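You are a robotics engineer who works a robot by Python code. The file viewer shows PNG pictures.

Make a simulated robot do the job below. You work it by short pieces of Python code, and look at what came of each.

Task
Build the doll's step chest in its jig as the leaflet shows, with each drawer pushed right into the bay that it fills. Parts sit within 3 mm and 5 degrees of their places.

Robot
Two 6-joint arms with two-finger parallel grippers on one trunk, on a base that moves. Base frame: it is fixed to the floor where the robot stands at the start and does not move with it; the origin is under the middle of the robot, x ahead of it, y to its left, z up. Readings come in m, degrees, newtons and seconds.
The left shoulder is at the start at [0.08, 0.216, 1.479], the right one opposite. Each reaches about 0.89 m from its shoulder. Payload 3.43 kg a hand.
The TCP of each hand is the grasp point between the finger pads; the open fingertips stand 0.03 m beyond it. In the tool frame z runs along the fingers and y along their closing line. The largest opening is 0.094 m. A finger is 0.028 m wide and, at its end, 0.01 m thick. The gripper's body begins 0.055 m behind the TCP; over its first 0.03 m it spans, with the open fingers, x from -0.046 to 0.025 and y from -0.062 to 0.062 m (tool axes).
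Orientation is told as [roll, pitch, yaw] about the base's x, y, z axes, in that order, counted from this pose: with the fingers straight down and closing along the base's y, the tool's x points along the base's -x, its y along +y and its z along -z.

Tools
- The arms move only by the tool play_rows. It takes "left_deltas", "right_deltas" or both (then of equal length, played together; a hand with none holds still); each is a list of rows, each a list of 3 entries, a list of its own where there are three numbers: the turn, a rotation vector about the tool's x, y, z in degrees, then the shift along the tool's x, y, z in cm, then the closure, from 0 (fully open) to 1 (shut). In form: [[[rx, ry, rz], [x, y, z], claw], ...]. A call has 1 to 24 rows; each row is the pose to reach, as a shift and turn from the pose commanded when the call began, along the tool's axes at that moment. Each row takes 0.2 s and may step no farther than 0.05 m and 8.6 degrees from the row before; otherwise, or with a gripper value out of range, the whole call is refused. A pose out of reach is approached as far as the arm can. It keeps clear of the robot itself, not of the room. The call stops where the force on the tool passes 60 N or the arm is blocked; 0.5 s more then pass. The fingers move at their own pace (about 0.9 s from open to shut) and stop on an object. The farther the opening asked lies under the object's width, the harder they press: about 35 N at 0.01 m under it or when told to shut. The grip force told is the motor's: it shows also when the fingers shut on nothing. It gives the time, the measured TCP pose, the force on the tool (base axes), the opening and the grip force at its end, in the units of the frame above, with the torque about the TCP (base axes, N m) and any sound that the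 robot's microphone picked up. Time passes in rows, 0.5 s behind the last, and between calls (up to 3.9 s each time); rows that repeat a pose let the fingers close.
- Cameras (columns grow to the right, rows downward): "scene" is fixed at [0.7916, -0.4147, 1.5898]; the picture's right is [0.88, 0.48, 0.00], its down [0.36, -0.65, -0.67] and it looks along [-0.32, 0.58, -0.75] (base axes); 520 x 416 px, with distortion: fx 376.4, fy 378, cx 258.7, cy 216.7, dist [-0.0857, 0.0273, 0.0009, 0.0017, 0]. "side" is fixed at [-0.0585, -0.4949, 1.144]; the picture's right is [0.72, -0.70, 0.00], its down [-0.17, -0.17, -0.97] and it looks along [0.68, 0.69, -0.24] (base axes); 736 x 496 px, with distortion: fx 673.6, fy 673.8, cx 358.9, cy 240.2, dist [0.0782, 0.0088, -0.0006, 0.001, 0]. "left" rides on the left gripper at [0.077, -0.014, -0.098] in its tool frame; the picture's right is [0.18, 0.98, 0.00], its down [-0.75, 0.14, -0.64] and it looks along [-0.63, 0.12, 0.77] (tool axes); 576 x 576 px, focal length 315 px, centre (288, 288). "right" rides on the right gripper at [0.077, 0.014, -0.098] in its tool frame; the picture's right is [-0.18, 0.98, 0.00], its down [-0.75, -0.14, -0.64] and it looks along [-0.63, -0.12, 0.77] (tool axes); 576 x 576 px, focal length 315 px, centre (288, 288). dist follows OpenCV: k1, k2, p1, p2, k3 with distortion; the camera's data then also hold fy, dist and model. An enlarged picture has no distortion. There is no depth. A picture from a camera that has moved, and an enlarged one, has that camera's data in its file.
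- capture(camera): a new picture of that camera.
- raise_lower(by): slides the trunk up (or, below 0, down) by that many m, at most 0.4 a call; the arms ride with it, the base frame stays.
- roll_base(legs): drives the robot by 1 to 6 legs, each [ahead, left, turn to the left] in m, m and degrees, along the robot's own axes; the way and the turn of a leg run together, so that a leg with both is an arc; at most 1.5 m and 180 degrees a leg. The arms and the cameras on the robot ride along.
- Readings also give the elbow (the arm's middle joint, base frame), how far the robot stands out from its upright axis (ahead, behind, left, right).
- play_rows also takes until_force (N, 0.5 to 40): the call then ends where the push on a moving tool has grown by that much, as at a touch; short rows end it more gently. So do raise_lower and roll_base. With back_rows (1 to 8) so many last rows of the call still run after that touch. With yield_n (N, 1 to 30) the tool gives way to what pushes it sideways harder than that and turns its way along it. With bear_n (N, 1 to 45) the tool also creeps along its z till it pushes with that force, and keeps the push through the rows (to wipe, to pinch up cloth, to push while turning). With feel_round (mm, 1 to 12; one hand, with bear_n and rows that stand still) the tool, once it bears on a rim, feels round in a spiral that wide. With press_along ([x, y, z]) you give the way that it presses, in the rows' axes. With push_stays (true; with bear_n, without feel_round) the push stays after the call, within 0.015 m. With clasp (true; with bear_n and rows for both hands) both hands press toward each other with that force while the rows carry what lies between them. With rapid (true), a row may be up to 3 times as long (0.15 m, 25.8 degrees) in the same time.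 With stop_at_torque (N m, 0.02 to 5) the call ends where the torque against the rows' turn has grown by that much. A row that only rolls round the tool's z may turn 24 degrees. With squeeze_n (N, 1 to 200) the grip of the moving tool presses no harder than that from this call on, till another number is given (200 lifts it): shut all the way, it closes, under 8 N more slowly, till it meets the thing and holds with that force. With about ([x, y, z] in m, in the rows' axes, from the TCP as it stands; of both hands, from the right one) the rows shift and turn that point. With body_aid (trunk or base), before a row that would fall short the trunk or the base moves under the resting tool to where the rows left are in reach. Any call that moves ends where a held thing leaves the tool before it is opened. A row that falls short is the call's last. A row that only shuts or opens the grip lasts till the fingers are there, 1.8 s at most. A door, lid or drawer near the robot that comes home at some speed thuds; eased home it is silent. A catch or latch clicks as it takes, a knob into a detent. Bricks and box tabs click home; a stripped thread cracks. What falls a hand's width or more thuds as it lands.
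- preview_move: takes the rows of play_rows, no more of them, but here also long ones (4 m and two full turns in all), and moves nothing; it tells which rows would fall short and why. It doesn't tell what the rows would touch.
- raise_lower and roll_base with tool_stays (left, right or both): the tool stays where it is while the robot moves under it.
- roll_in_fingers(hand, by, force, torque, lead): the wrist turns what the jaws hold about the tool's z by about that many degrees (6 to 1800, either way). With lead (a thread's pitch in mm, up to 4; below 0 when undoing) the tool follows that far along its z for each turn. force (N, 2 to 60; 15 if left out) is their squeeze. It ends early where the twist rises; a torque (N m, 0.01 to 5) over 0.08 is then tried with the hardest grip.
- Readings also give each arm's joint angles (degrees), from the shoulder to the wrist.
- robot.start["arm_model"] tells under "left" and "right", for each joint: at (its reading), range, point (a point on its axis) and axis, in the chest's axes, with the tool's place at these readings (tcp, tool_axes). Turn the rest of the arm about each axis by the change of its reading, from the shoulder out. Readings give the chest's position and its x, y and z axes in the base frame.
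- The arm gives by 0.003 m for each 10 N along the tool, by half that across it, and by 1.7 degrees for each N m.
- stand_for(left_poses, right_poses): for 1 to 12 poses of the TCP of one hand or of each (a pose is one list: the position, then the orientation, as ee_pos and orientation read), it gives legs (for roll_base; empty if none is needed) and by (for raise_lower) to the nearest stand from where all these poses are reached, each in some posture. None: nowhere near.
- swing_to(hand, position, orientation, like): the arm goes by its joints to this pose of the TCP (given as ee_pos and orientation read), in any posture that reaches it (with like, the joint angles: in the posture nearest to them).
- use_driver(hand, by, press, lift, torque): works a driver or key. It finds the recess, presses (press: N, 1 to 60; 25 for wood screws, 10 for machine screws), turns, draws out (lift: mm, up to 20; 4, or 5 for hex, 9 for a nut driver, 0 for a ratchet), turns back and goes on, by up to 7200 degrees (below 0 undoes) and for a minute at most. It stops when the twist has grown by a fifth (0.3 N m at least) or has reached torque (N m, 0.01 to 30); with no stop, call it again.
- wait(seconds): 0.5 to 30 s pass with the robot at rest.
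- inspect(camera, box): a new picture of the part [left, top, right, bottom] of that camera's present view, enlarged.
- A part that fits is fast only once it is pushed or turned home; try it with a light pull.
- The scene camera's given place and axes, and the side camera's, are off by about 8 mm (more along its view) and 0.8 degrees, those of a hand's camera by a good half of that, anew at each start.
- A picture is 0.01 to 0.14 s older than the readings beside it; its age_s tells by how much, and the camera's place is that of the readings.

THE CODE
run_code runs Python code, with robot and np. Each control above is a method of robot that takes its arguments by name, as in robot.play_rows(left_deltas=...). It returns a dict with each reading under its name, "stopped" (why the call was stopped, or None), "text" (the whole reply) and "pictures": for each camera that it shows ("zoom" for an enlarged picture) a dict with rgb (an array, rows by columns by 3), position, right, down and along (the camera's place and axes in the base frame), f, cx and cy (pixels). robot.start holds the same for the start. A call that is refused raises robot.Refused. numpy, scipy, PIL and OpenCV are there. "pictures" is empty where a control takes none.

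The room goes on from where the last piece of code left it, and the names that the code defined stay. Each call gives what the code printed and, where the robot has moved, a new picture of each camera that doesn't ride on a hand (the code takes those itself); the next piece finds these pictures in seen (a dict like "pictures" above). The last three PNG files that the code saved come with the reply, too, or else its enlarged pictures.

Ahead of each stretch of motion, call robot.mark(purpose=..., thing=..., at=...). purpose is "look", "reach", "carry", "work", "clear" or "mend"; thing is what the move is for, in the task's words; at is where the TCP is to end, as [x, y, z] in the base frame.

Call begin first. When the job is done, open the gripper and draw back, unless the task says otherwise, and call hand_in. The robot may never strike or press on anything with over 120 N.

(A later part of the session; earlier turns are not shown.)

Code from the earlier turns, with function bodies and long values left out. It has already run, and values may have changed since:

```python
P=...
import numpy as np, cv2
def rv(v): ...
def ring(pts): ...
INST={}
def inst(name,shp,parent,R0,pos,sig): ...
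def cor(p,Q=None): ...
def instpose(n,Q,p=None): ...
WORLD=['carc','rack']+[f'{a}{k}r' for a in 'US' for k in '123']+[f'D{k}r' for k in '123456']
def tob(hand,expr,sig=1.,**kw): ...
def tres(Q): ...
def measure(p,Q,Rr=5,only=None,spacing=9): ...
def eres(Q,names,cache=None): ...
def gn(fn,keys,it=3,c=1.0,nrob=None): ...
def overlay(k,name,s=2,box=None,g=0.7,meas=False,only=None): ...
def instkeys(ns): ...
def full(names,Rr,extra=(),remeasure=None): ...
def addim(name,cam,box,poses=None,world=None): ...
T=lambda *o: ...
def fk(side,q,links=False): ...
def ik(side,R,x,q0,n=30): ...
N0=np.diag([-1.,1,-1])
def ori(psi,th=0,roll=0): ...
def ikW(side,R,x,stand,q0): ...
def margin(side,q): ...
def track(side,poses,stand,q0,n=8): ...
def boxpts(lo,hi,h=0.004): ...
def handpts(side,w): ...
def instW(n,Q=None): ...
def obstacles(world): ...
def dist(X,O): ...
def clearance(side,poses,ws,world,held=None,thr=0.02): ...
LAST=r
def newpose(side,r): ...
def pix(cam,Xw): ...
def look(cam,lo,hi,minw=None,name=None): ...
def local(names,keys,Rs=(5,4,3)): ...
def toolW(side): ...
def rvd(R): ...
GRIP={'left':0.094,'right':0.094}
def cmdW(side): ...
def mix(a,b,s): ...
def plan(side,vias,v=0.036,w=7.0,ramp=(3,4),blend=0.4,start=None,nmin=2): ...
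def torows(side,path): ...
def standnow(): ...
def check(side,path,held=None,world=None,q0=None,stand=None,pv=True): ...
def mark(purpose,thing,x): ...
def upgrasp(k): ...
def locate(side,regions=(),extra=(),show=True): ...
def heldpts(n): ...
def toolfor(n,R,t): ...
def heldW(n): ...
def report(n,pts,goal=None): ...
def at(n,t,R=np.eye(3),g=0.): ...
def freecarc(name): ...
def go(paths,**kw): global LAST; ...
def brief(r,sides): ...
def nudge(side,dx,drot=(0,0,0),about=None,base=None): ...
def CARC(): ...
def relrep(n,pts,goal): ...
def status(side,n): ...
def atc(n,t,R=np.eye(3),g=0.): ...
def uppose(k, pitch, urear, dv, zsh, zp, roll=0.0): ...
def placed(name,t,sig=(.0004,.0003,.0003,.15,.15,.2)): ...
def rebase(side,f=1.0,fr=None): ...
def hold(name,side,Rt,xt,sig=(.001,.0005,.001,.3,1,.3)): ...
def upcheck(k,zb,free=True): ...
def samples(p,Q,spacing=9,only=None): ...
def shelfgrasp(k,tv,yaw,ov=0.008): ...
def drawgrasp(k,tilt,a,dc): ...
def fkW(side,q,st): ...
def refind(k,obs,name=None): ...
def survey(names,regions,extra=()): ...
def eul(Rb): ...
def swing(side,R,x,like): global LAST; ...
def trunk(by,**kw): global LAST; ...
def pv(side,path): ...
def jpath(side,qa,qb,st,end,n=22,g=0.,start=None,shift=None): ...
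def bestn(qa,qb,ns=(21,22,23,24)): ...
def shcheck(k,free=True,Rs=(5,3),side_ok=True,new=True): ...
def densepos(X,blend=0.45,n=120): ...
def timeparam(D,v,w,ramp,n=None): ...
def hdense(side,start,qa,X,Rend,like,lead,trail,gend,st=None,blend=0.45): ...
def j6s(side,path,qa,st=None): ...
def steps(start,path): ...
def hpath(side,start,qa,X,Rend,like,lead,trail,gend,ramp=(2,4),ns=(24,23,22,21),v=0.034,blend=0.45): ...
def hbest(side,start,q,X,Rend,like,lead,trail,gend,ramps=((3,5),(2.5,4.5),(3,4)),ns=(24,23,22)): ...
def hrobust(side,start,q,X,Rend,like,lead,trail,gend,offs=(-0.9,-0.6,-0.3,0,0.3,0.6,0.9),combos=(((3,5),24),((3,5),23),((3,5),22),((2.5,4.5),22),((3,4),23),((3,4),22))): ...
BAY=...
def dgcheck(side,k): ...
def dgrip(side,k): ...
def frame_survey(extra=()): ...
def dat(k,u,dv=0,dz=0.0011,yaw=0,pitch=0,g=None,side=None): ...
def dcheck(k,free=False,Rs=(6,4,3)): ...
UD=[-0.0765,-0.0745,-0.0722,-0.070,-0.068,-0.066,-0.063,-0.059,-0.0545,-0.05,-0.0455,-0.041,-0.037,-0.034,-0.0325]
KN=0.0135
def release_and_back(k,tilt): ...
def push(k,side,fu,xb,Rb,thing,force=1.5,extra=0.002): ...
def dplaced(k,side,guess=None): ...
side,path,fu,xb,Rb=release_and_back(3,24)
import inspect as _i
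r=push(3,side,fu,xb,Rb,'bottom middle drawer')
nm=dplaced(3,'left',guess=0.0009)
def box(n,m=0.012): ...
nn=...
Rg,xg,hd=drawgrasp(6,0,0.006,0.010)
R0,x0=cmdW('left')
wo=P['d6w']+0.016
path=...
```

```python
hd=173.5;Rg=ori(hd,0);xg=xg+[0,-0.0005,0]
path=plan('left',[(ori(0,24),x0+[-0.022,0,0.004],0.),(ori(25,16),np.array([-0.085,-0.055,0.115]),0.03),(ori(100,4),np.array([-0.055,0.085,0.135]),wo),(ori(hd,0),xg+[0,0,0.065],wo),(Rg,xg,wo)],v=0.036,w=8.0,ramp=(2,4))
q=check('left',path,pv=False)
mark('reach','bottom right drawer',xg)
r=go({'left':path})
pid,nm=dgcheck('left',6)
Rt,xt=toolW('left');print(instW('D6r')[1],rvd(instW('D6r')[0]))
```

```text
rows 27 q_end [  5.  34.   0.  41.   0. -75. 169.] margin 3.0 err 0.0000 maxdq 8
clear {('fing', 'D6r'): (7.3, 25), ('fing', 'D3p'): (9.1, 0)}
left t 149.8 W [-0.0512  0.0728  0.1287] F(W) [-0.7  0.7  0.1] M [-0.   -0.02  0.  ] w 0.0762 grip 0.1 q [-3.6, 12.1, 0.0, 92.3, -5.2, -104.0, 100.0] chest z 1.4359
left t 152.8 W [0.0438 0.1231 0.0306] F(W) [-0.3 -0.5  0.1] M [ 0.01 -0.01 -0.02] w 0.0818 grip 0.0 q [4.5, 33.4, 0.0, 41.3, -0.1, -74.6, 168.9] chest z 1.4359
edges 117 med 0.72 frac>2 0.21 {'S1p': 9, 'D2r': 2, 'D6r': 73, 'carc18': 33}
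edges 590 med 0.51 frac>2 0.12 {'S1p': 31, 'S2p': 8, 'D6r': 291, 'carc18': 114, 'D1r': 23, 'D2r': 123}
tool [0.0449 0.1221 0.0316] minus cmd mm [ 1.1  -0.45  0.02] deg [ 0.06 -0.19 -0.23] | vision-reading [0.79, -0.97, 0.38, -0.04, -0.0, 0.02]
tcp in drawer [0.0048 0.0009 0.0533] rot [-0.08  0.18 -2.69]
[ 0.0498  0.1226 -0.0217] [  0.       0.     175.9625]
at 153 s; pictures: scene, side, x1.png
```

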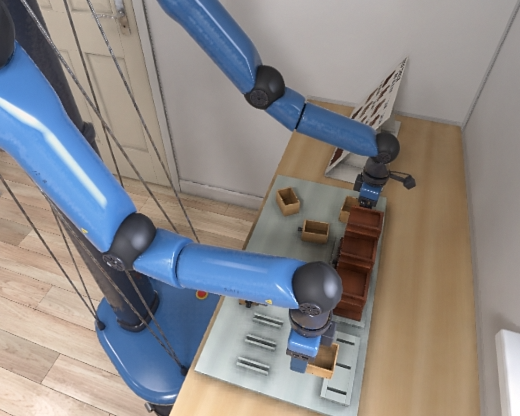

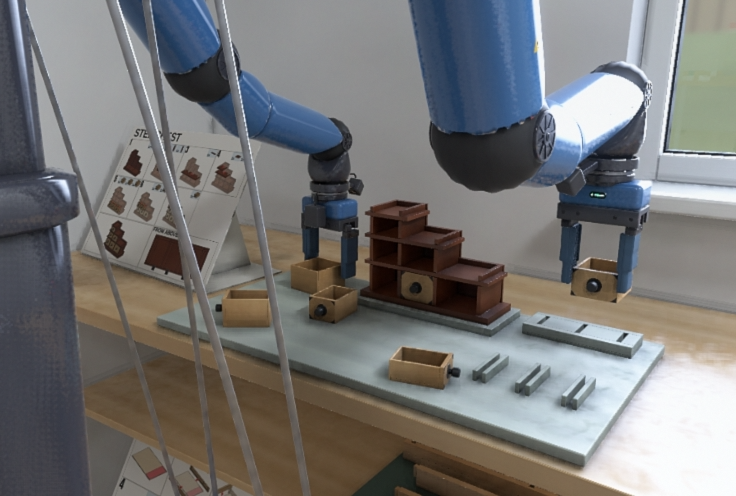

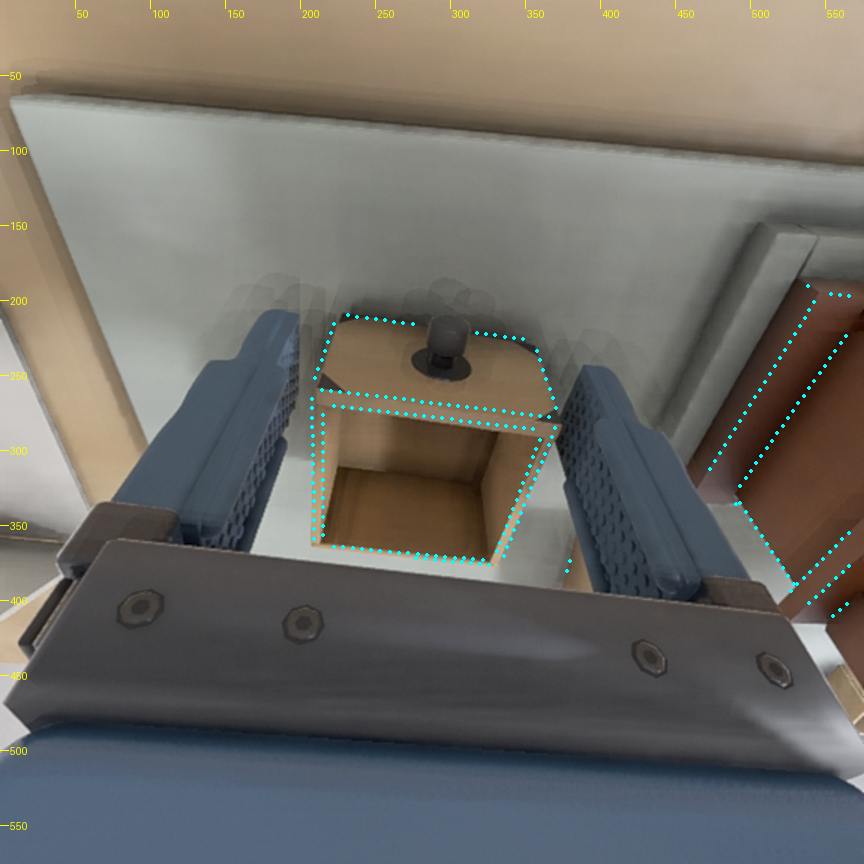

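```python
r=dgrip('left',6)
print(r['left_width'],r['left_finger_force'])
Rh,xh,gh=dat(6,-0.077,dz=0.0012);print(xh,rvd(Rh@N0.T))
R0,x0=cmdW('left');g=GRIP['left']
path=plan('left',[(R0,x0+[-0.002,0,0.05],g),(ori(110),np.array([-0.05,0.115,0.12]),g),(ori(40),np.array([-0.125,0.0,0.115]),g),(Rh,xh+[-0.022,0.008,0.022],g),(Rh,xh+[-0.006,0,0.001],g),(Rh,xh,g)],v=0.036,w=7.5,ramp=(3,5))
q=check('left',path,held=heldpts('D6h'),pv=False)
```

```text
left t 153.6 W [0.044  0.1222 0.0311] F(W) [-0.5  0.1  0.6] M [0.02 0.03 0.  ] w 0.0666 grip 22.8 q [4.5, 33.2, 0.0, 41.7, -0.1, -74.9, 168.9] chest z 1.4359
0.0666 22.8
[-0.0718 -0.1518  0.0545] [ 0.0025  0.0001 -2.453 ]
rows 29 q_end [-29.  20.   0.  68.   0. -88.  27.] margin 3.0 err 0.0000 maxdq 8
clear {('held', 'carc18'): (3.2, 28), ('held', 'U2p'): (8.2, 28), ('held', 'U3p'): (8.3, 28), ('held', 'S1p'): (8.3, 28), ('held', 'mat'): (9.1, 0), ('held', 'D3p'): (11.2, 28)}
at 154 s; pictures: scene, side
```

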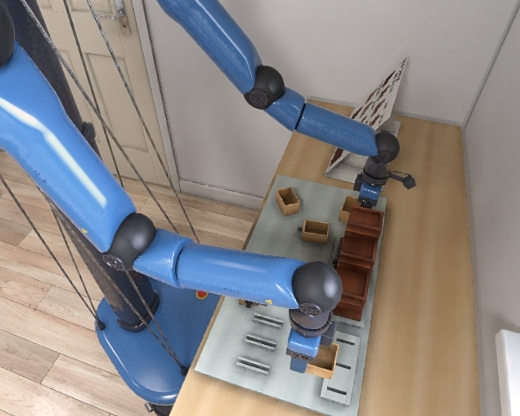

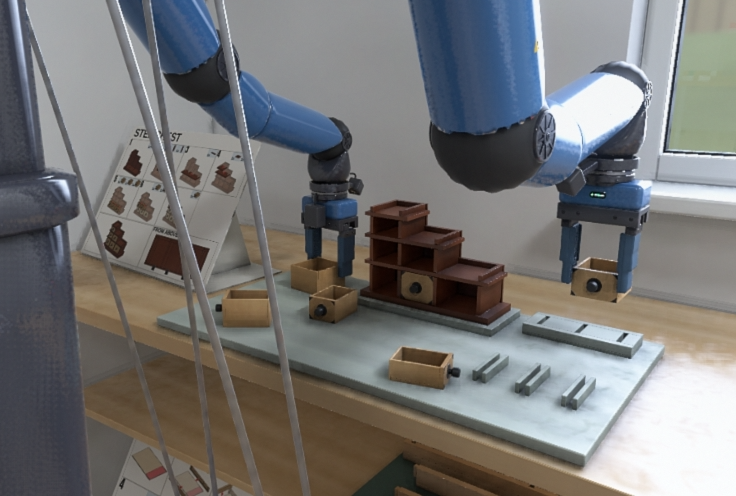

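```python
inst('D6h','D6','left',N0.T.copy(),[0.0048,0.0,0.0533],[.001,.0005,.001,.3,1.5,.6])
pid=newpose('left',LAST);R,t=heldW('D6h');c=t+R@np.array([0.03,0,0.02])
nm=[look('left',c-[0.04,0.04,0.02],c+[0.04,0.04,0.02]),look('side',c-[0.04,0.04,0.02],c+[0.04,0.04,0.02])]
local([pid],instkeys([pid]),(4,));local([pid]+nm,instkeys([pid,'D6h']),(6,4,3))
print({k:round(P[k],5) for k in P if k.startswith('D6h')});overlay(nm[0],'x1.png',1.5)
Rh,xh,gh=dat(6,-0.077,dz=0.0012);print(xh,rvd(Rh@N0.T))
path=plan('left',[(R0,x0+[-0.002,0,0.05],g),(ori(110),np.array([-0.05,0.115,0.12]),g),(ori(40),np.array([-0.125,0.0,0.115]),g),(Rh,xh+[-0.022,0.008,0.022],g),(Rh,xh+[-0.006,0,0.001],g),(Rh,xh,g)],v=0.036,w=7.5,ramp=(3,5))
q=check('left',path,held=heldpts('D6h'),pv=False)
```

```text
edges 101 med 0.53 frac>2 0.08 {'S1p': 6, 'carc18': 26, 'D6h': 69}
edges 649 med 0.34 frac>2 0.03 {'S1p': 30, 'S2p': 9, 'carc18': 113, 'D1r': 24, 'D6h': 369, 'D2r': 104}
{'D6h.x': 0.00522, 'D6h.y': -0.00013, 'D6h.z': 0.05305, 'D6h.rx': -0.03766, 'D6h.ry': 0.74085, 'D6h.rz': -0.5344}
[-0.0721 -0.1515  0.0543] [-0.0351 -0.7408 -0.5249]
rows 29 q_end [-30.  19.   0.  69.  -0. -87.  29.] margin 3.0 err 0.0000 maxdq 8
clear {('held', 'carc18'): (3.2, 28), ('held', 'U2p'): (8.2, 28), ('held', 'U3p'): (8.3, 28), ('held', 'S1p'): (8.3, 28), ('held', 'mat'): (8.4, 0), ('held', 'D3p'): (11.2, 28)}
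at 154 s; pictures: x1.png
```

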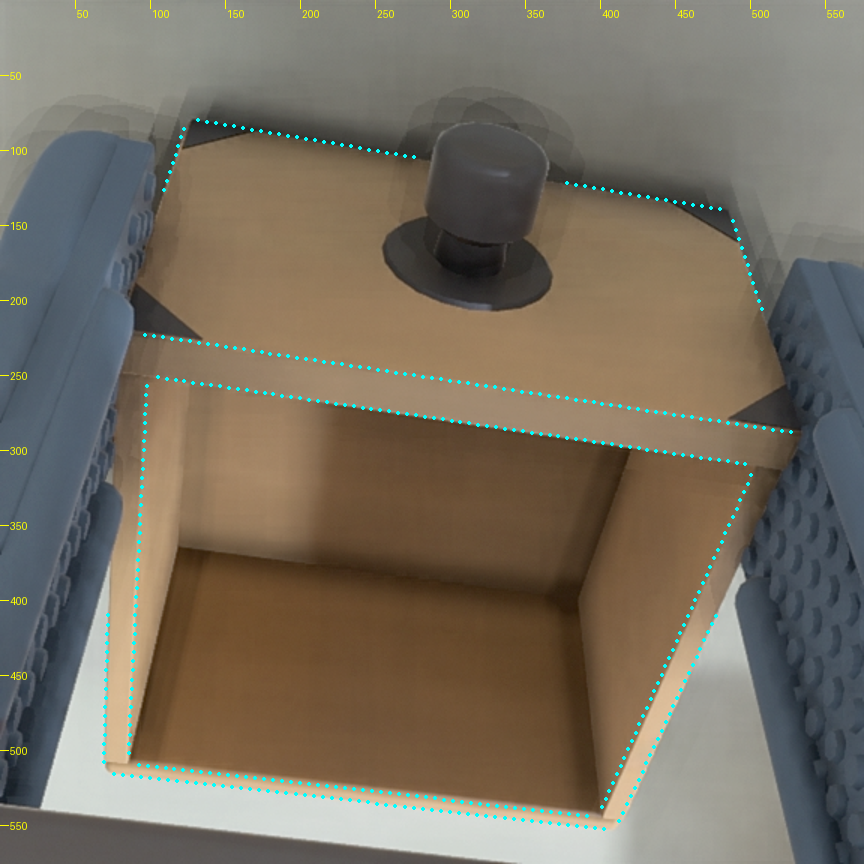

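```python
Rh,xh,gh=dat(6,-0.0775,dz=0.0012,yaw=0.25,pitch=0.4);print(xh,rvd(Rh@N0.T))
path=plan('left',[(R0,x0+[-0.002,0,0.05],g),(ori(110),np.array([-0.05,0.115,0.12]),g),(ori(40),np.array([-0.125,0.0,0.115]),g),(Rh,xh+[-0.022,0.008,0.022],g),(Rh,xh+[-0.006,0,0.001],g),(Rh,xh,g)],v=0.036,w=7.5,ramp=(3,5))
mark('carry','bottom right drawer',dat(6,-0.025)[1])
r=go({'left':path})
nm=dcheck(6);overlay(nm[0],'x1.png',1.5);overlay(nm[1],'x2.png',1.3)
```

```text
[-0.0722 -0.1515  0.0543] [-0.0353 -0.3409 -0.2748]
left t 157.1 W [-0.081   0.0652  0.118 ] F(W) [ 0.  -0.4 -0.2] M [-0.01  0.    0.01] w 0.0662 grip 22.6 q [-2.3, 7.5, 0.0, 96.3, -0.1, -104.0, 82.9] chest z 1.4359
left t 160.2 W [-0.0734 -0.1515  0.0532] F(W) [-0.2  0.9 -1.3] M [ 0.04  0.01 -0.01] w 0.0662 grip 21.5 q [-29.6, 19.0, 0.0, 69.0, 0.0, -87.5, 29.4] chest z 1.4359
edges 117 med 0.47 frac>2 0.13 {'U2p': 1, 'D3p': 1, 'carc18': 14, 'D6h': 82, 'D2r': 19}
edges 978 med 0.32 frac>2 0.03 {'U2p': 29, 'D3p': 15, 'S1p': 146, 'S2p': 16, 'U1p': 7, 'U3p': 116, 'carc18': 155, 'D6h': 441, 'D2r': 53}
D6h in carcass: rot [-0.09  0.49  0.31] [-78.5    0.27   0.71] [-78.13   0.34   0.71] [-78.5  -0.1   1.3]
carcass [ 0.37 -0.04  0.03] [0.   0.   0.01]
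tool [-0.073  -0.1514  0.0541] minus cmd mm [-0.78  0.12 -0.16] deg [-0.1   0.03 -0.01] | in hand [0.6, -0.27, -0.51, -0.05, 0.8, -0.6]
at 160 s; pictures: scene, side, x1.png, x2.png
```

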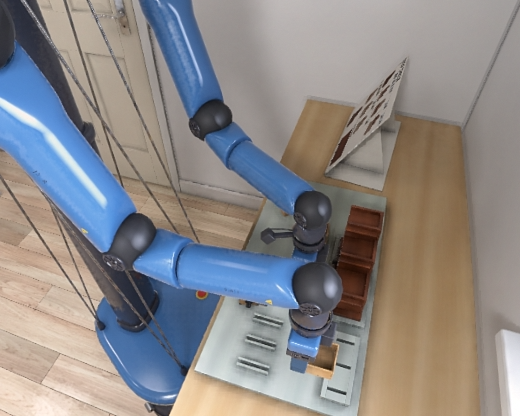

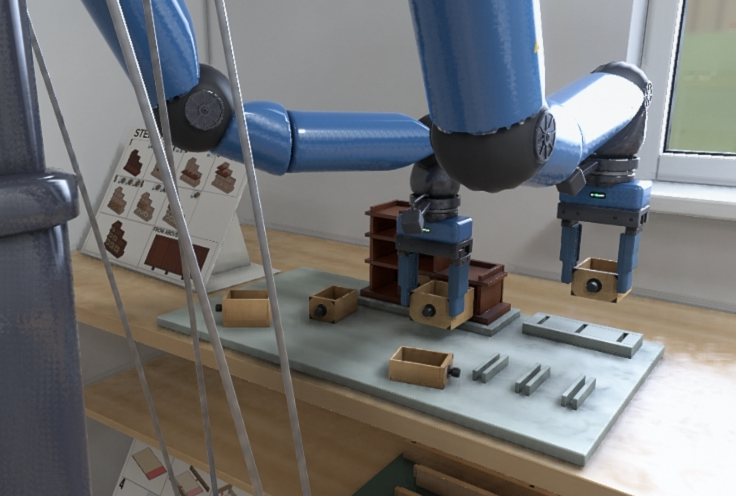

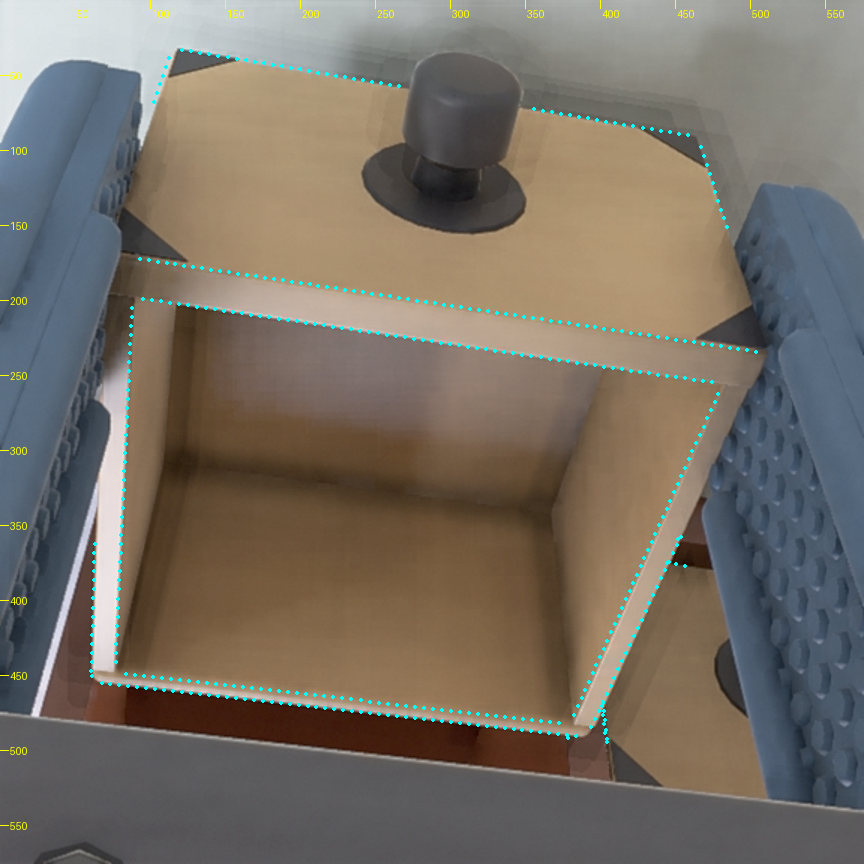

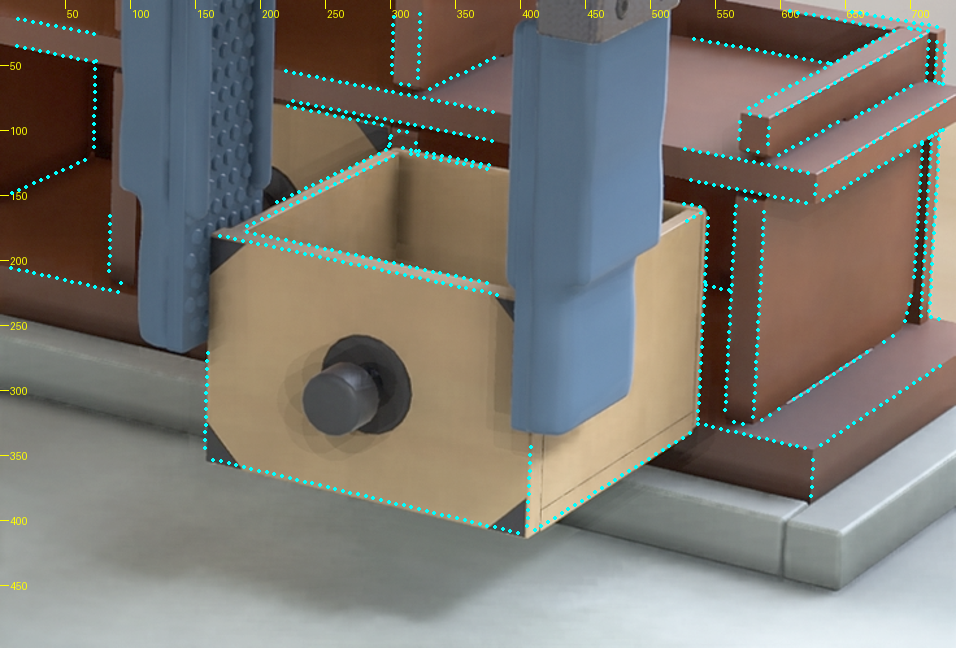

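```python
rebase('left',0.6)
UV=[-0.0770,-0.0748,-0.0724,-0.07,-0.068,-0.066,-0.063,-0.059,-0.0545,-0.05,-0.0455,-0.041,-0.0365,-0.032,-0.0285,-0.0265]
path=[dat(6,u,dz=np.interp(u,[-0.066,-0.03],[0.0012,0.0008]),pitch=0.15,yaw=0.05) for u in UV]
print(clearance('left',[p[:2] for p in path[-2:]],P['d6w']+0.012,[w for w in WORLD if w!='D6h'],None,0.012))
print(((path[0][1]-cmdW('left')[1])*1000).round(2),rvd(path[0][0]@cmdW('left')[0].T))
```

```text
{('body', 'U2p'): (4.5, 0), ('fing', 'S1p'): (5.2, 1), ('fing', 'S2p'): (5.3, 1), ('fing', 'U2p'): (5.3, 1), ('fing', 'U3p'): (6.2, 1), ('fing', 'D3p'): (7.4, 1)}
[ 0.87  0.05 -0.13] [ 0.0474 -0.3255 -0.2643]
at 160 s; pictures: none, as the robot has not moved
```

```python
r=go({'left':path},until_force=2.5)
nm=dcheck(6);overlay(nm[0],'x1.png',1.5);overlay(nm[1],'x2.png',1.3)
```

```text
left t 163.9 W [-0.0216 -0.1521  0.0535] F(W) [-0.4 -0.7 -1.1] M [0.   0.   0.02] w 0.0662 grip 22.7 q [-27.0, 28.0, 0.0, 54.7, -0.3, -82.0, 26.3] chest z 1.4359
edges 156 med 0.44 frac>2 0.06 {'U2p': 3, 'D3p': 7, 'S1p': 50, 'U1p': 21, 'U3p': 3, 'carc18': 21, 'D6h': 50, 'D2r': 1}
edges 1153 med 0.34 frac>2 0.03 {'U2p': 44, 'D3p': 52, 'S1p': 324, 'S2p': 33, 'U1p': 86, 'U3p': 82, 'carc18': 252, 'D6h': 277, 'D2r': 3}
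D6h in carcass: rot [-0.17  0.02 -0.39] [-27.24  -1.21   0.93] [-27.22  -1.08   0.93] [-27.24  -0.74   0.95]
carcass [ 0.37 -0.04  0.03] [0.   0.   0.01]
tool [-0.0222 -0.1521  0.0539] minus cmd mm [-0.95 -0.7   0.26] deg [-0.07 -0.09 -0.34] | in hand [0.47, -0.27, -0.4, 0.05, 0.75, -0.51]
at 164 s; pictures: scene, side, x1.png, x2.png
```

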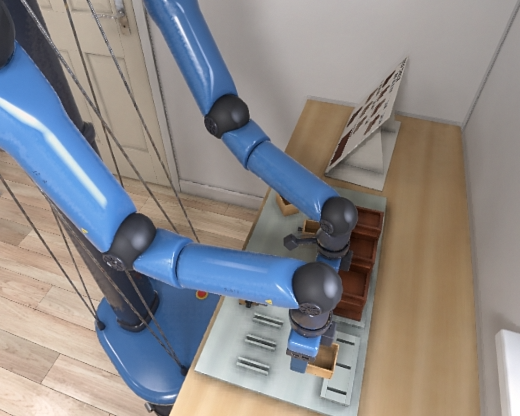

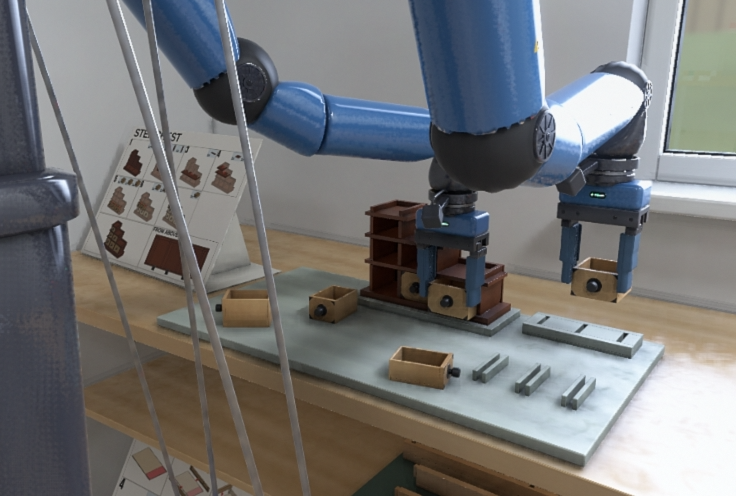

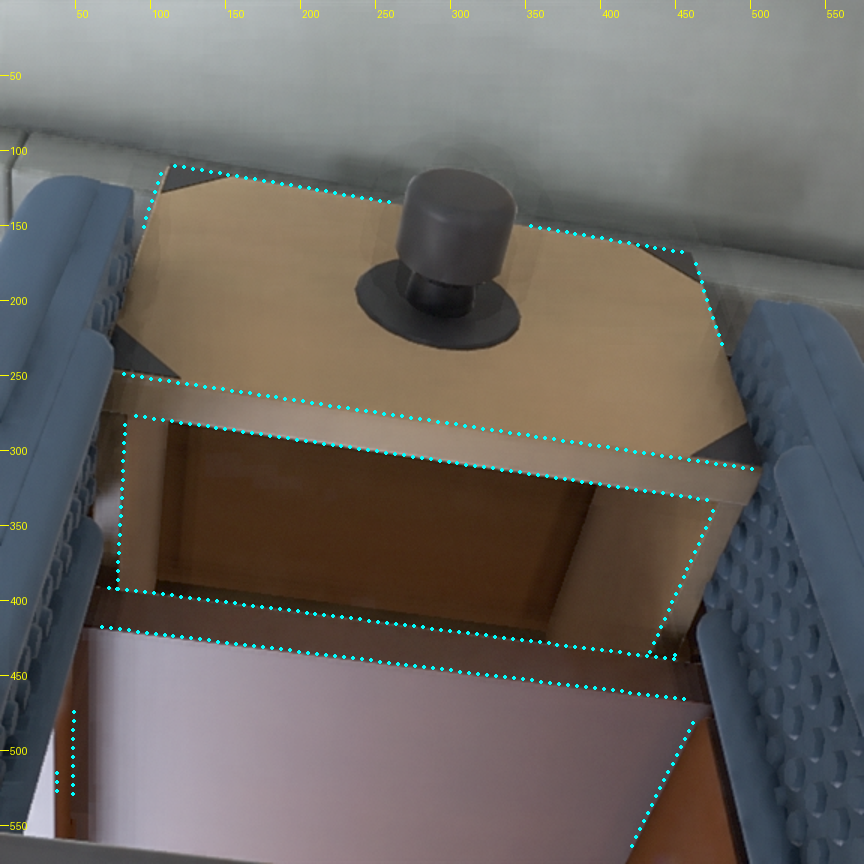

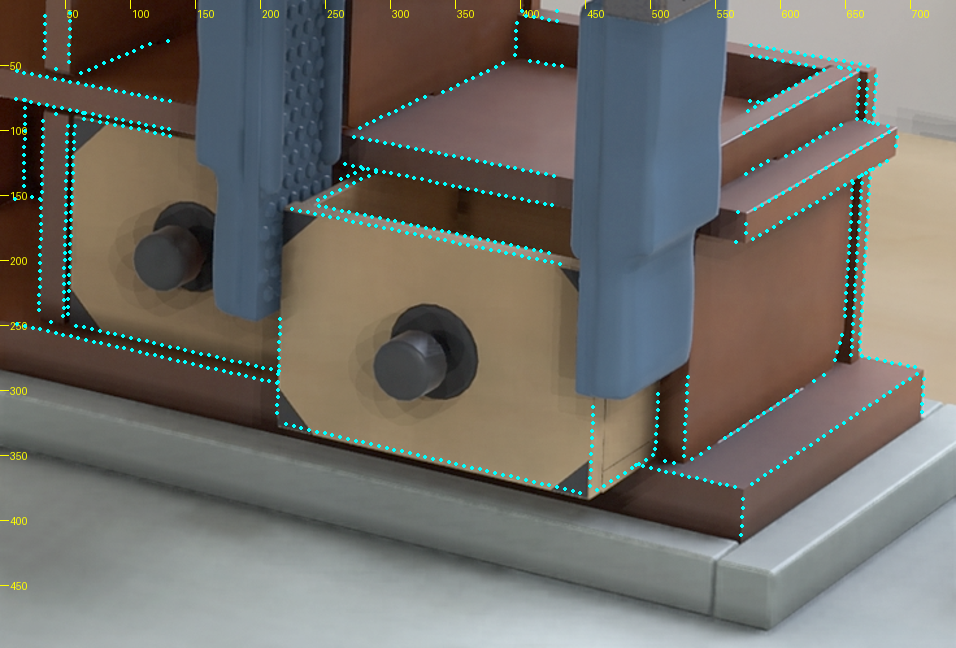

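```python
W_=[w for w in WORLD if w!='D6h']
for tilt in (0,8,12,16,20,24):
  th=np.radians(tilt);fu_=0.014*np.cos(th)+0.03*np.sin(th)-(0.0006 if tilt else 0);fz_=(0.014*np.sin(th)-0.03*np.cos(th)+0.002) if tilt else -0.021
  x_=np.array([0.0013-KN-fu_,BAY[6][0],P['d6h']/2-fz_]);print(tilt,x_,clearance('left',[(ori(0,tilt),x_)],0.006,W_,None,0.015))
```

```text
0 [-0.0262 -0.1516  0.0426] {('body', 'U2p'): (2.1, 0), ('body', 'S2p'): (2.8, 0), ('fing', 'S1p'): (10.7, 0), ('fing', 'S2p'): (11.5, 0), ('fing', 'carc18'): (14.4, 0)}
8 [-0.0296 -0.1516  0.0474] {('body', 'S2p'): (13.0, 0), ('body', 'U2p'): (13.5, 0), ('fing', 'S1p'): (13.8, 0)}
12 [-0.0315 -0.1516  0.0461] {('body', 'S2p'): (14.6, 0)}
16 [-0.0333 -0.1516  0.0446] {}
20 [-0.035  -0.1516  0.043 ] {}
24 [-0.0366 -0.1516  0.0414] {}
at 164 s; pictures: none, as the robot has not moved
```

```python
mark('clear','bottom right drawer',(-0.065,BAY[6][0],0.046))
side,path,fu,xb,Rb=release_and_back(6,12)
print([(p[1].round(4).tolist(),p[2]) for p in path])
print(clearance('left',[p[:2] for p in path],P['d6w']+0.012,WORLD,None,0.012))
r=go({side:path})
nm=dplaced(6,'left');overlay(nm[1],'x2.png',1.3)
```

```text
left t 164.6 W [-0.021  -0.1521  0.0536] F(W) [ 0.2 -0.4  0.4] M [ 0.01 -0.    0.01] w 0.0783 grip 0.0 q [-26.9, 28.1, 0.0, 54.6, -0.3, -82.0, 26.3] chest z 1.4359
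[([-0.0248, -0.1514, 0.0537], 0.07860277072752651), ([-0.0333, -0.1514, 0.0537], 0.07860277072752651), ([-0.0441, -0.1514, 0.0524], 0.07860277072752651), ([-0.0552, -0.1516, 0.0492], 0.0), ([-0.0626, -0.1516, 0.0468], 0.0), ([-0.0647, -0.1517, 0.0461], 0.0), ([-0.0647, -0.1517, 0.0461], 0.0)]
{('fing', 'D6p'): (5.7, 0), ('body', 'U2p'): (6.1, 0), ('fing', 'S1p'): (8.6, 0), ('fing', 'U2p'): (8.9, 0), ('fing', 'U3p'): (9.7, 0), ('fing', 'D3p'): (10.0, 0), ('fing', 'S2p'): (10.2, 0)}
left t 166.3 W [-0.0656 -0.1534  0.0457] F(W) [-1.   0.1  0.1] M [0.03 0.   0.01] w 0.0 grip 27.3 q [-32.1, 14.2, 0.0, 73.7, -6.8, -77.5, 33.0] chest z 1.4359
edges 105 med 0.51 frac>2 0.17 {'D6p': 9, 'D3p': 16, 'S1p': 22, 'U1p': 10, 'U3p': 6, 'carc18': 28, 'D2r': 14}
edges 797 med 0.34 frac>2 0.03 {'D6p': 111, 'D3p': 73, 'S1p': 179, 'U1p': 64, 'U3p': 135, 'carc18': 222, 'D2r': 13}
D6p in carcass: rot [ 0.02  0.27 -0.18] [-26.5   -0.44   0.1 ] [-26.29  -0.45   0.1 ]
tool [-0.0661 -0.1525  0.0461] minus cmd [-1.42 -0.86  0.01]
at 166 s; pictures: scene, side, x2.png
```

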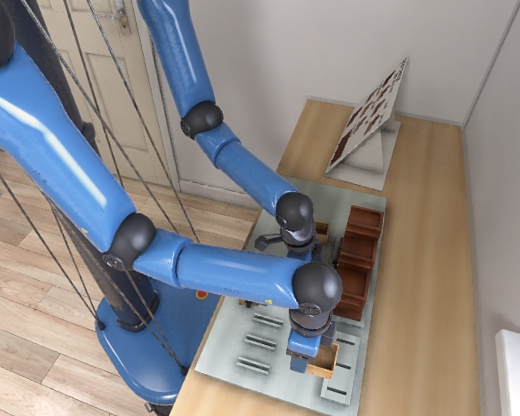

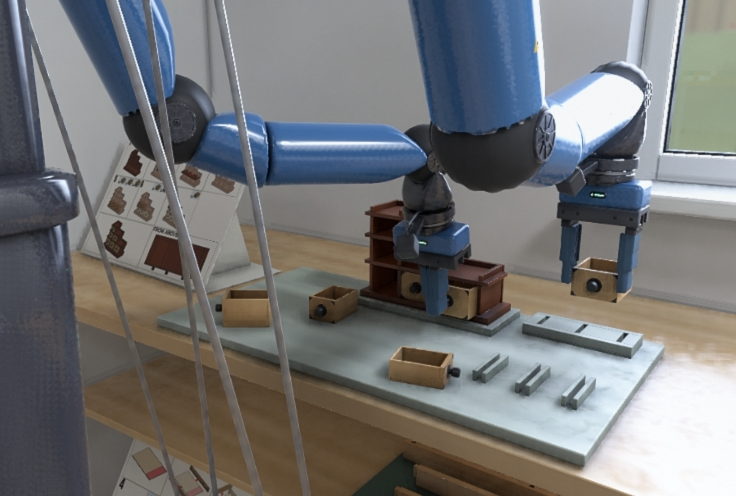

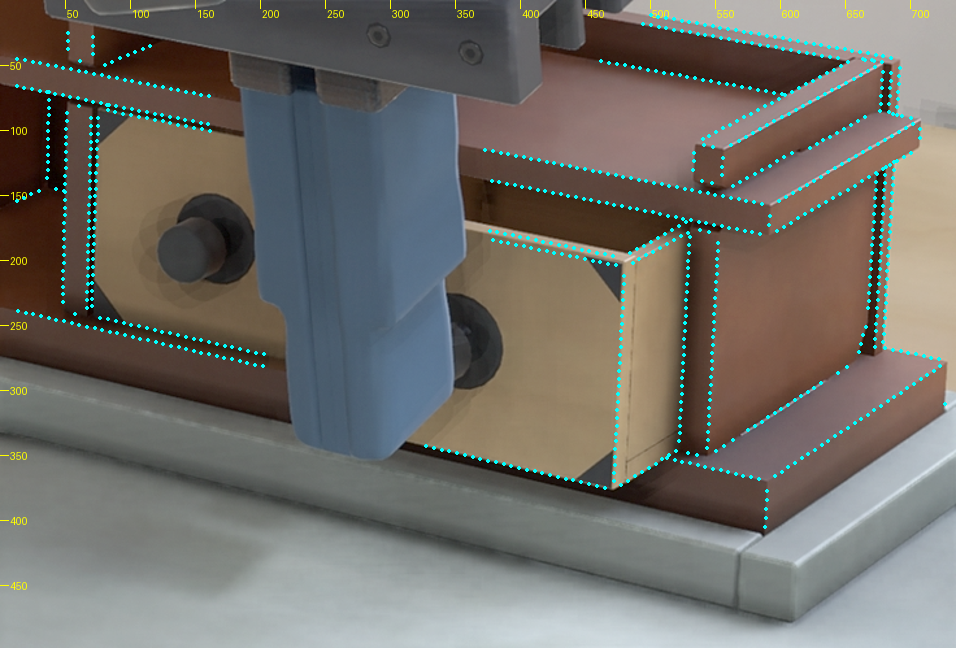

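```python
r=push(6,side,fu,xb+[0,0.0004,0],Rb,'bottom right drawer')
nm=dplaced(6,'left',guess=0.0009)
overlay(nm[0],'x1.png',1.5);overlay(nm[1],'x2.png',1.3)
print('expected tool u',instW(CARC())[1][0]+P['ub']-P['dL']-KN-fu)
```

```text
left t 169.1 W [-0.0323 -0.1508  0.0456] F(W) [-0.9 -0.2  0. ] M [-0.   -0.02 -0.01] w 0.0 grip 27.1 q [-29.9, 19.1, 0.0, 66.5, -6.4, -75.1, 30.9] chest z 1.4359
NOTE ["stopped in row 11 (left hand): the force on the tool changed by as much as was asked; the commanded pose now lies on the row's line, as far along as the tool got"]
edges 173 med 0.37 frac>2 0.12 {'D6p': 12, 'D3p': 18, 'S1p': 56, 'U1p': 19, 'U3p': 17, 'carc18': 51}
edges 1006 med 0.38 frac>2 0.05 {'D6p': 100, 'U2p': 9, 'D3p': 102, 'S1p': 264, 'U1p': 88, 'U3p': 180, 'carc18': 263}
D6p in carcass: rot [-0.13  1.34 -0.13] [ 0.09 -0.37  0.52] [ 1.1  -0.28  0.51]
tool [-0.0337 -0.1514  0.0462] minus cmd [-1.36 -0.14  0.09]
expected tool u -0.03163532618271852
at 169 s; pictures: scene, side, x1.png, x2.png
```

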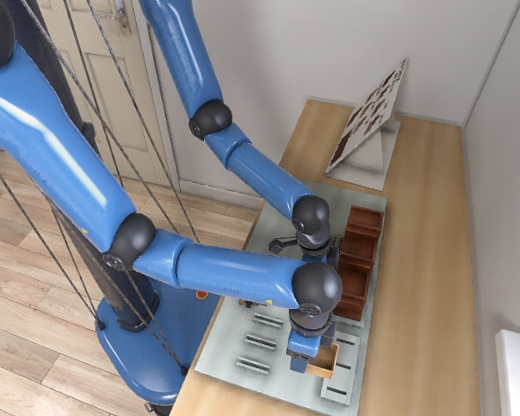

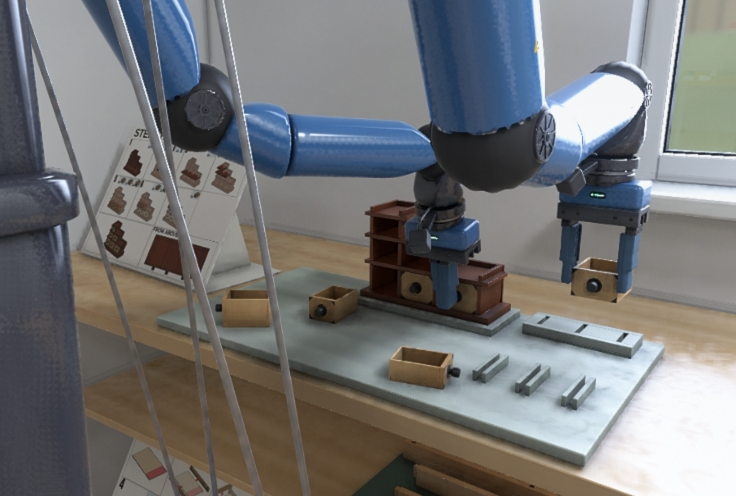

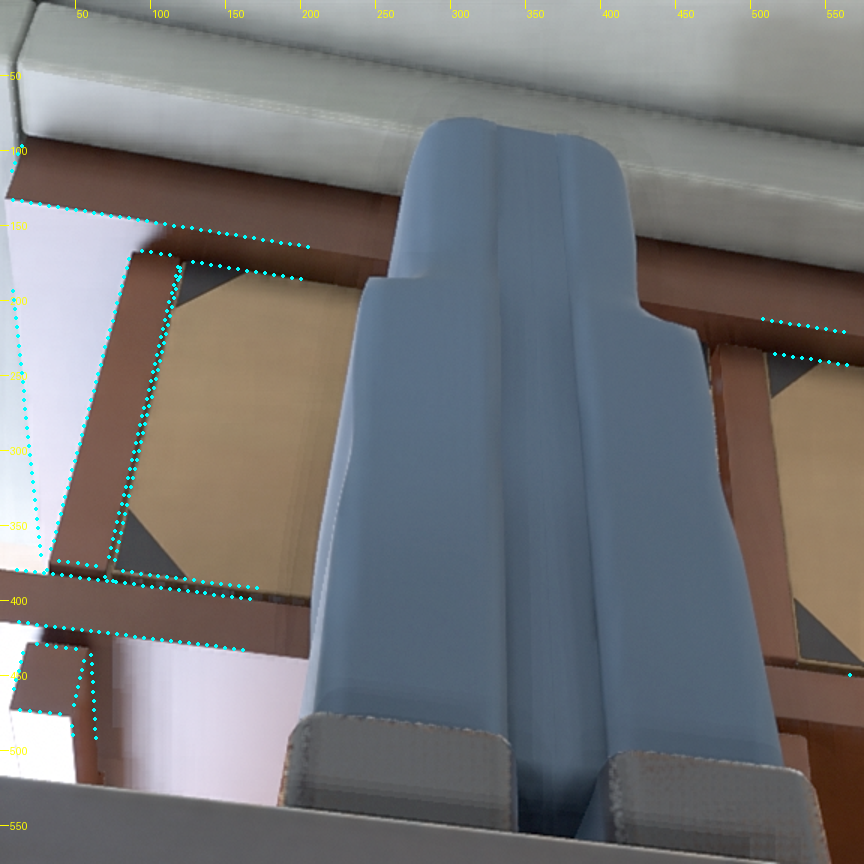

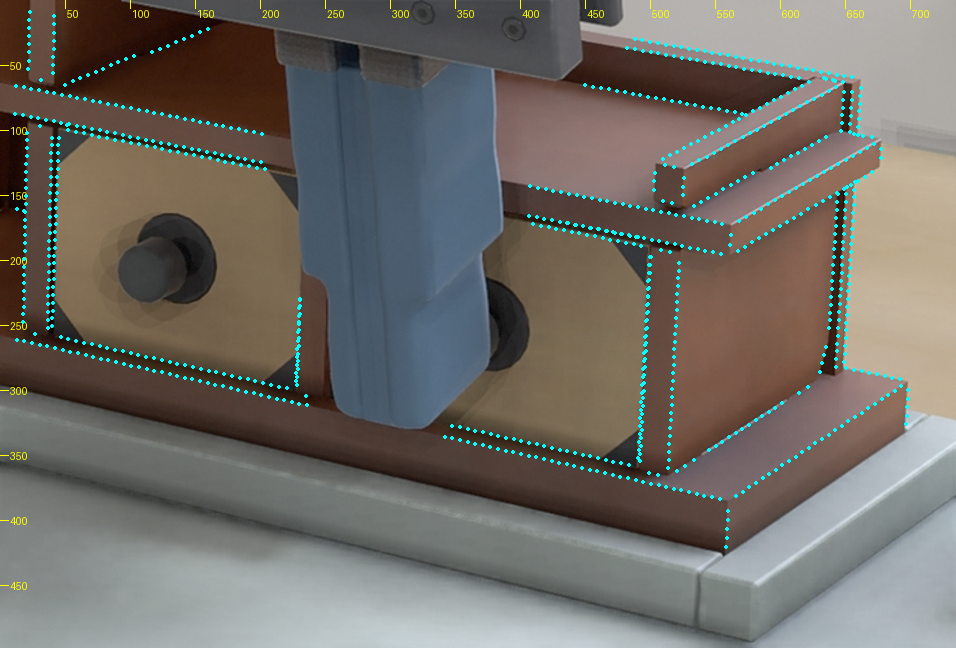

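```python
KN=0.015
nn=survey(['D1r','D2r'],[('side',*box('D1r')),('scene',*box('D1r')),('side',*box('D2r')),('scene',*box('D2r'))])
Rg,xg,hd=drawgrasp(1,24,0.0,0.0075);print(xg,hd)
R0,x0=cmdW('left');wo=P['d1w']+0.016
path=plan('left',[(R0,x0+[-0.025,0,0.004],0.),(ori(-10,18),np.array([-0.11,-0.07,0.10]),0.03),(Rg,xg-Rg[:,2]*0.06,wo),(Rg,xg,wo)],v=0.036,w=8.0,ramp=(2,4))
q=check('left',path)
# hand at the bay
Rd,td=instW('D1r');Rrel=Rd.T@Rg;trel=Rd.T@(xg-td)
def datb0(ub,yaw,dz=0.0012):
    R=rv([0,0,yaw]);d=max(ub,0);t=np.array([ub-P['dL']*np.cos(np.radians(yaw)),BAY[1][0]-(P['dL']-d/2)*np.sin(np.radians(yaw)),dz]);return R@Rrel,t+R@trel
for ub,yaw in [(-0.009,6),(0,4.5),(0.012,3),(0.02,1.8),(0.03,0.8),(0.037,0)]:
    print(ub,clearance('left',[datb0(ub,yaw)],P['d1w']+(0.012 if ub>0.035 else 0),[w for w in WORLD if w!='D1r'],None,0.01))
```

```text
edges 521 med 0.38 frac>2 0.08 {'U2p': 1, 'S1p': 38, 'S2p': 39, 'U1p': 42, 'carc18': 111, 'D1r': 146, 'S3p': 34, 'D2r': 110}
D1r [-0.1982  0.1327 -0.0217] moved mm [0. 0. 0.] deg [ 0.   0.  -0.1]
D2r [-0.1105  0.0167 -0.0218] moved mm [ 0.4 -0.1 -0. ] deg [ 0.   0.  -0.1]
[-0.1982  0.1327  0.0292] -53.9479276124494
rows 16 q_end [ 27. -14.   0. 100.  24. -82. -83.] margin 24.4 err 0.0000 maxdq 13
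clear {('fing', 'D6p'): (7.2, 0), ('fing', 'D1r'): (7.9, 13)}
preview: every row is in reach
-0.009 {('fing', 'D2r'): (5.3, 0)}
0 {('fing', 'D2r'): (5.3, 0)}
0.012 {('fing', 'D2r'): (5.3, 0)}
0.02 {('fing', 'D2r'): (5.3, 0)}
0.03 {('fing', 'D2r'): (5.3, 0)}
0.037 {('fing', 'U1p'): (6.5, 0), ('fing', 'carc18'): (6.8, 0), ('fing', 'D3p'): (8.1, 0), ('fing', 'D2r'): (8.9, 0)}
at 169 s; pictures: scene, side, 535_zoom.png, 536_zoom.png, 537_zoom.png
```

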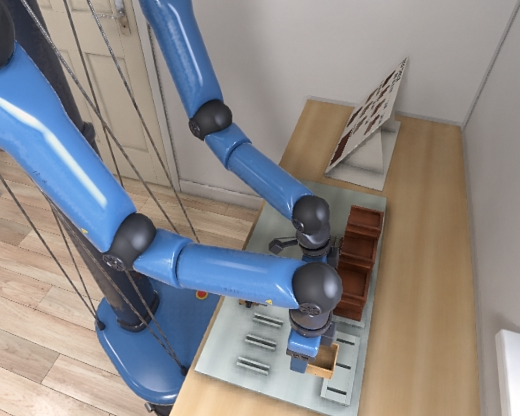

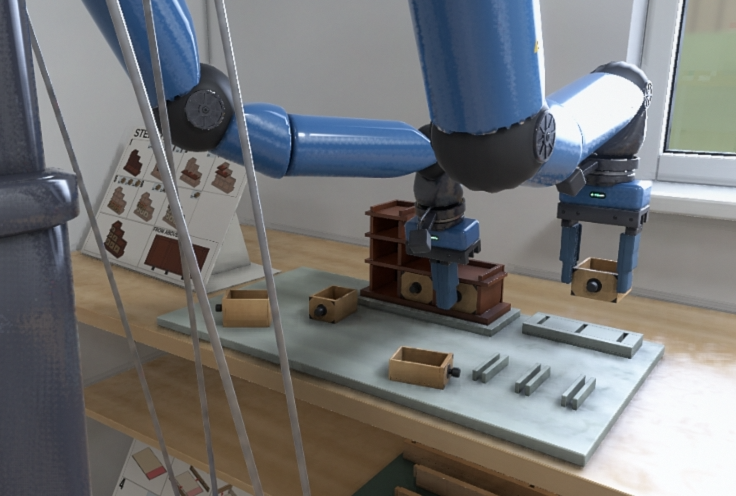

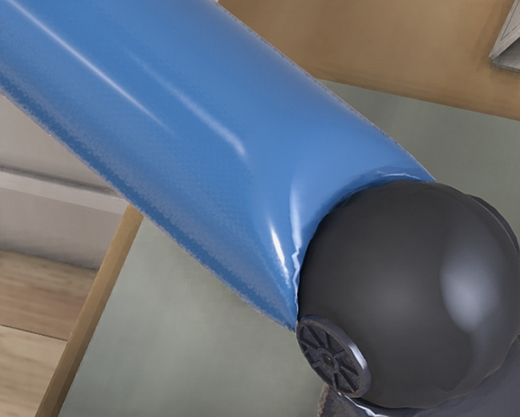

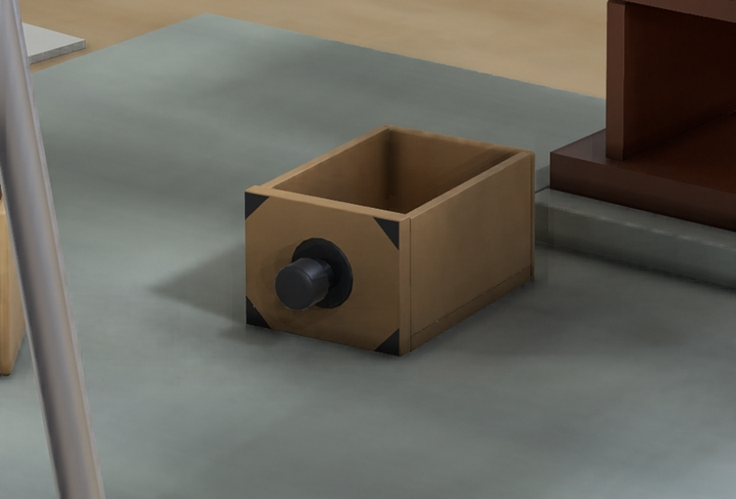

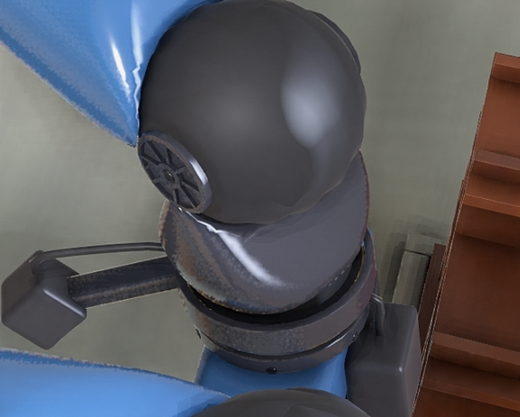

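```python
mark('reach','bottom left drawer',xg)
r=go({'left':path})
pid,nm=dgcheck('left',1)
```

```text
left t 172.5 W [-0.1977  0.1328  0.0291] F(W) [-0.   0.4 -0.2] M [ 0.    0.   -0.02] w 0.0625 grip 0.0 q [27.0, -14.1, 0.0, 99.9, 23.9, -82.3, -83.4] chest z 1.4359
edges 112 med 0.65 frac>2 0.09 {'D3p': 1, 'carc18': 6, 'D1r': 65, 'D5r': 10, 'D2r': 30}
edges 415 med 0.37 frac>2 0.11 {'D3p': 1, 'carc18': 7, 'D1r': 338, 'D5r': 9, 'D2r': 60}
tool [-0.1995  0.1334  0.0296] minus cmd mm [-1.25  0.69  0.33] deg [ 0.04 -0.12 -0.03] | vision-reading [-0.66, -0.04, 0.17, 0.01, 0.0, 0.05]
tcp in drawer [-0.0013 -0.0006  0.0513] rot [  0.11 -24.04  -0.05]
at 173 s; pictures: scene, side, x1.png
```

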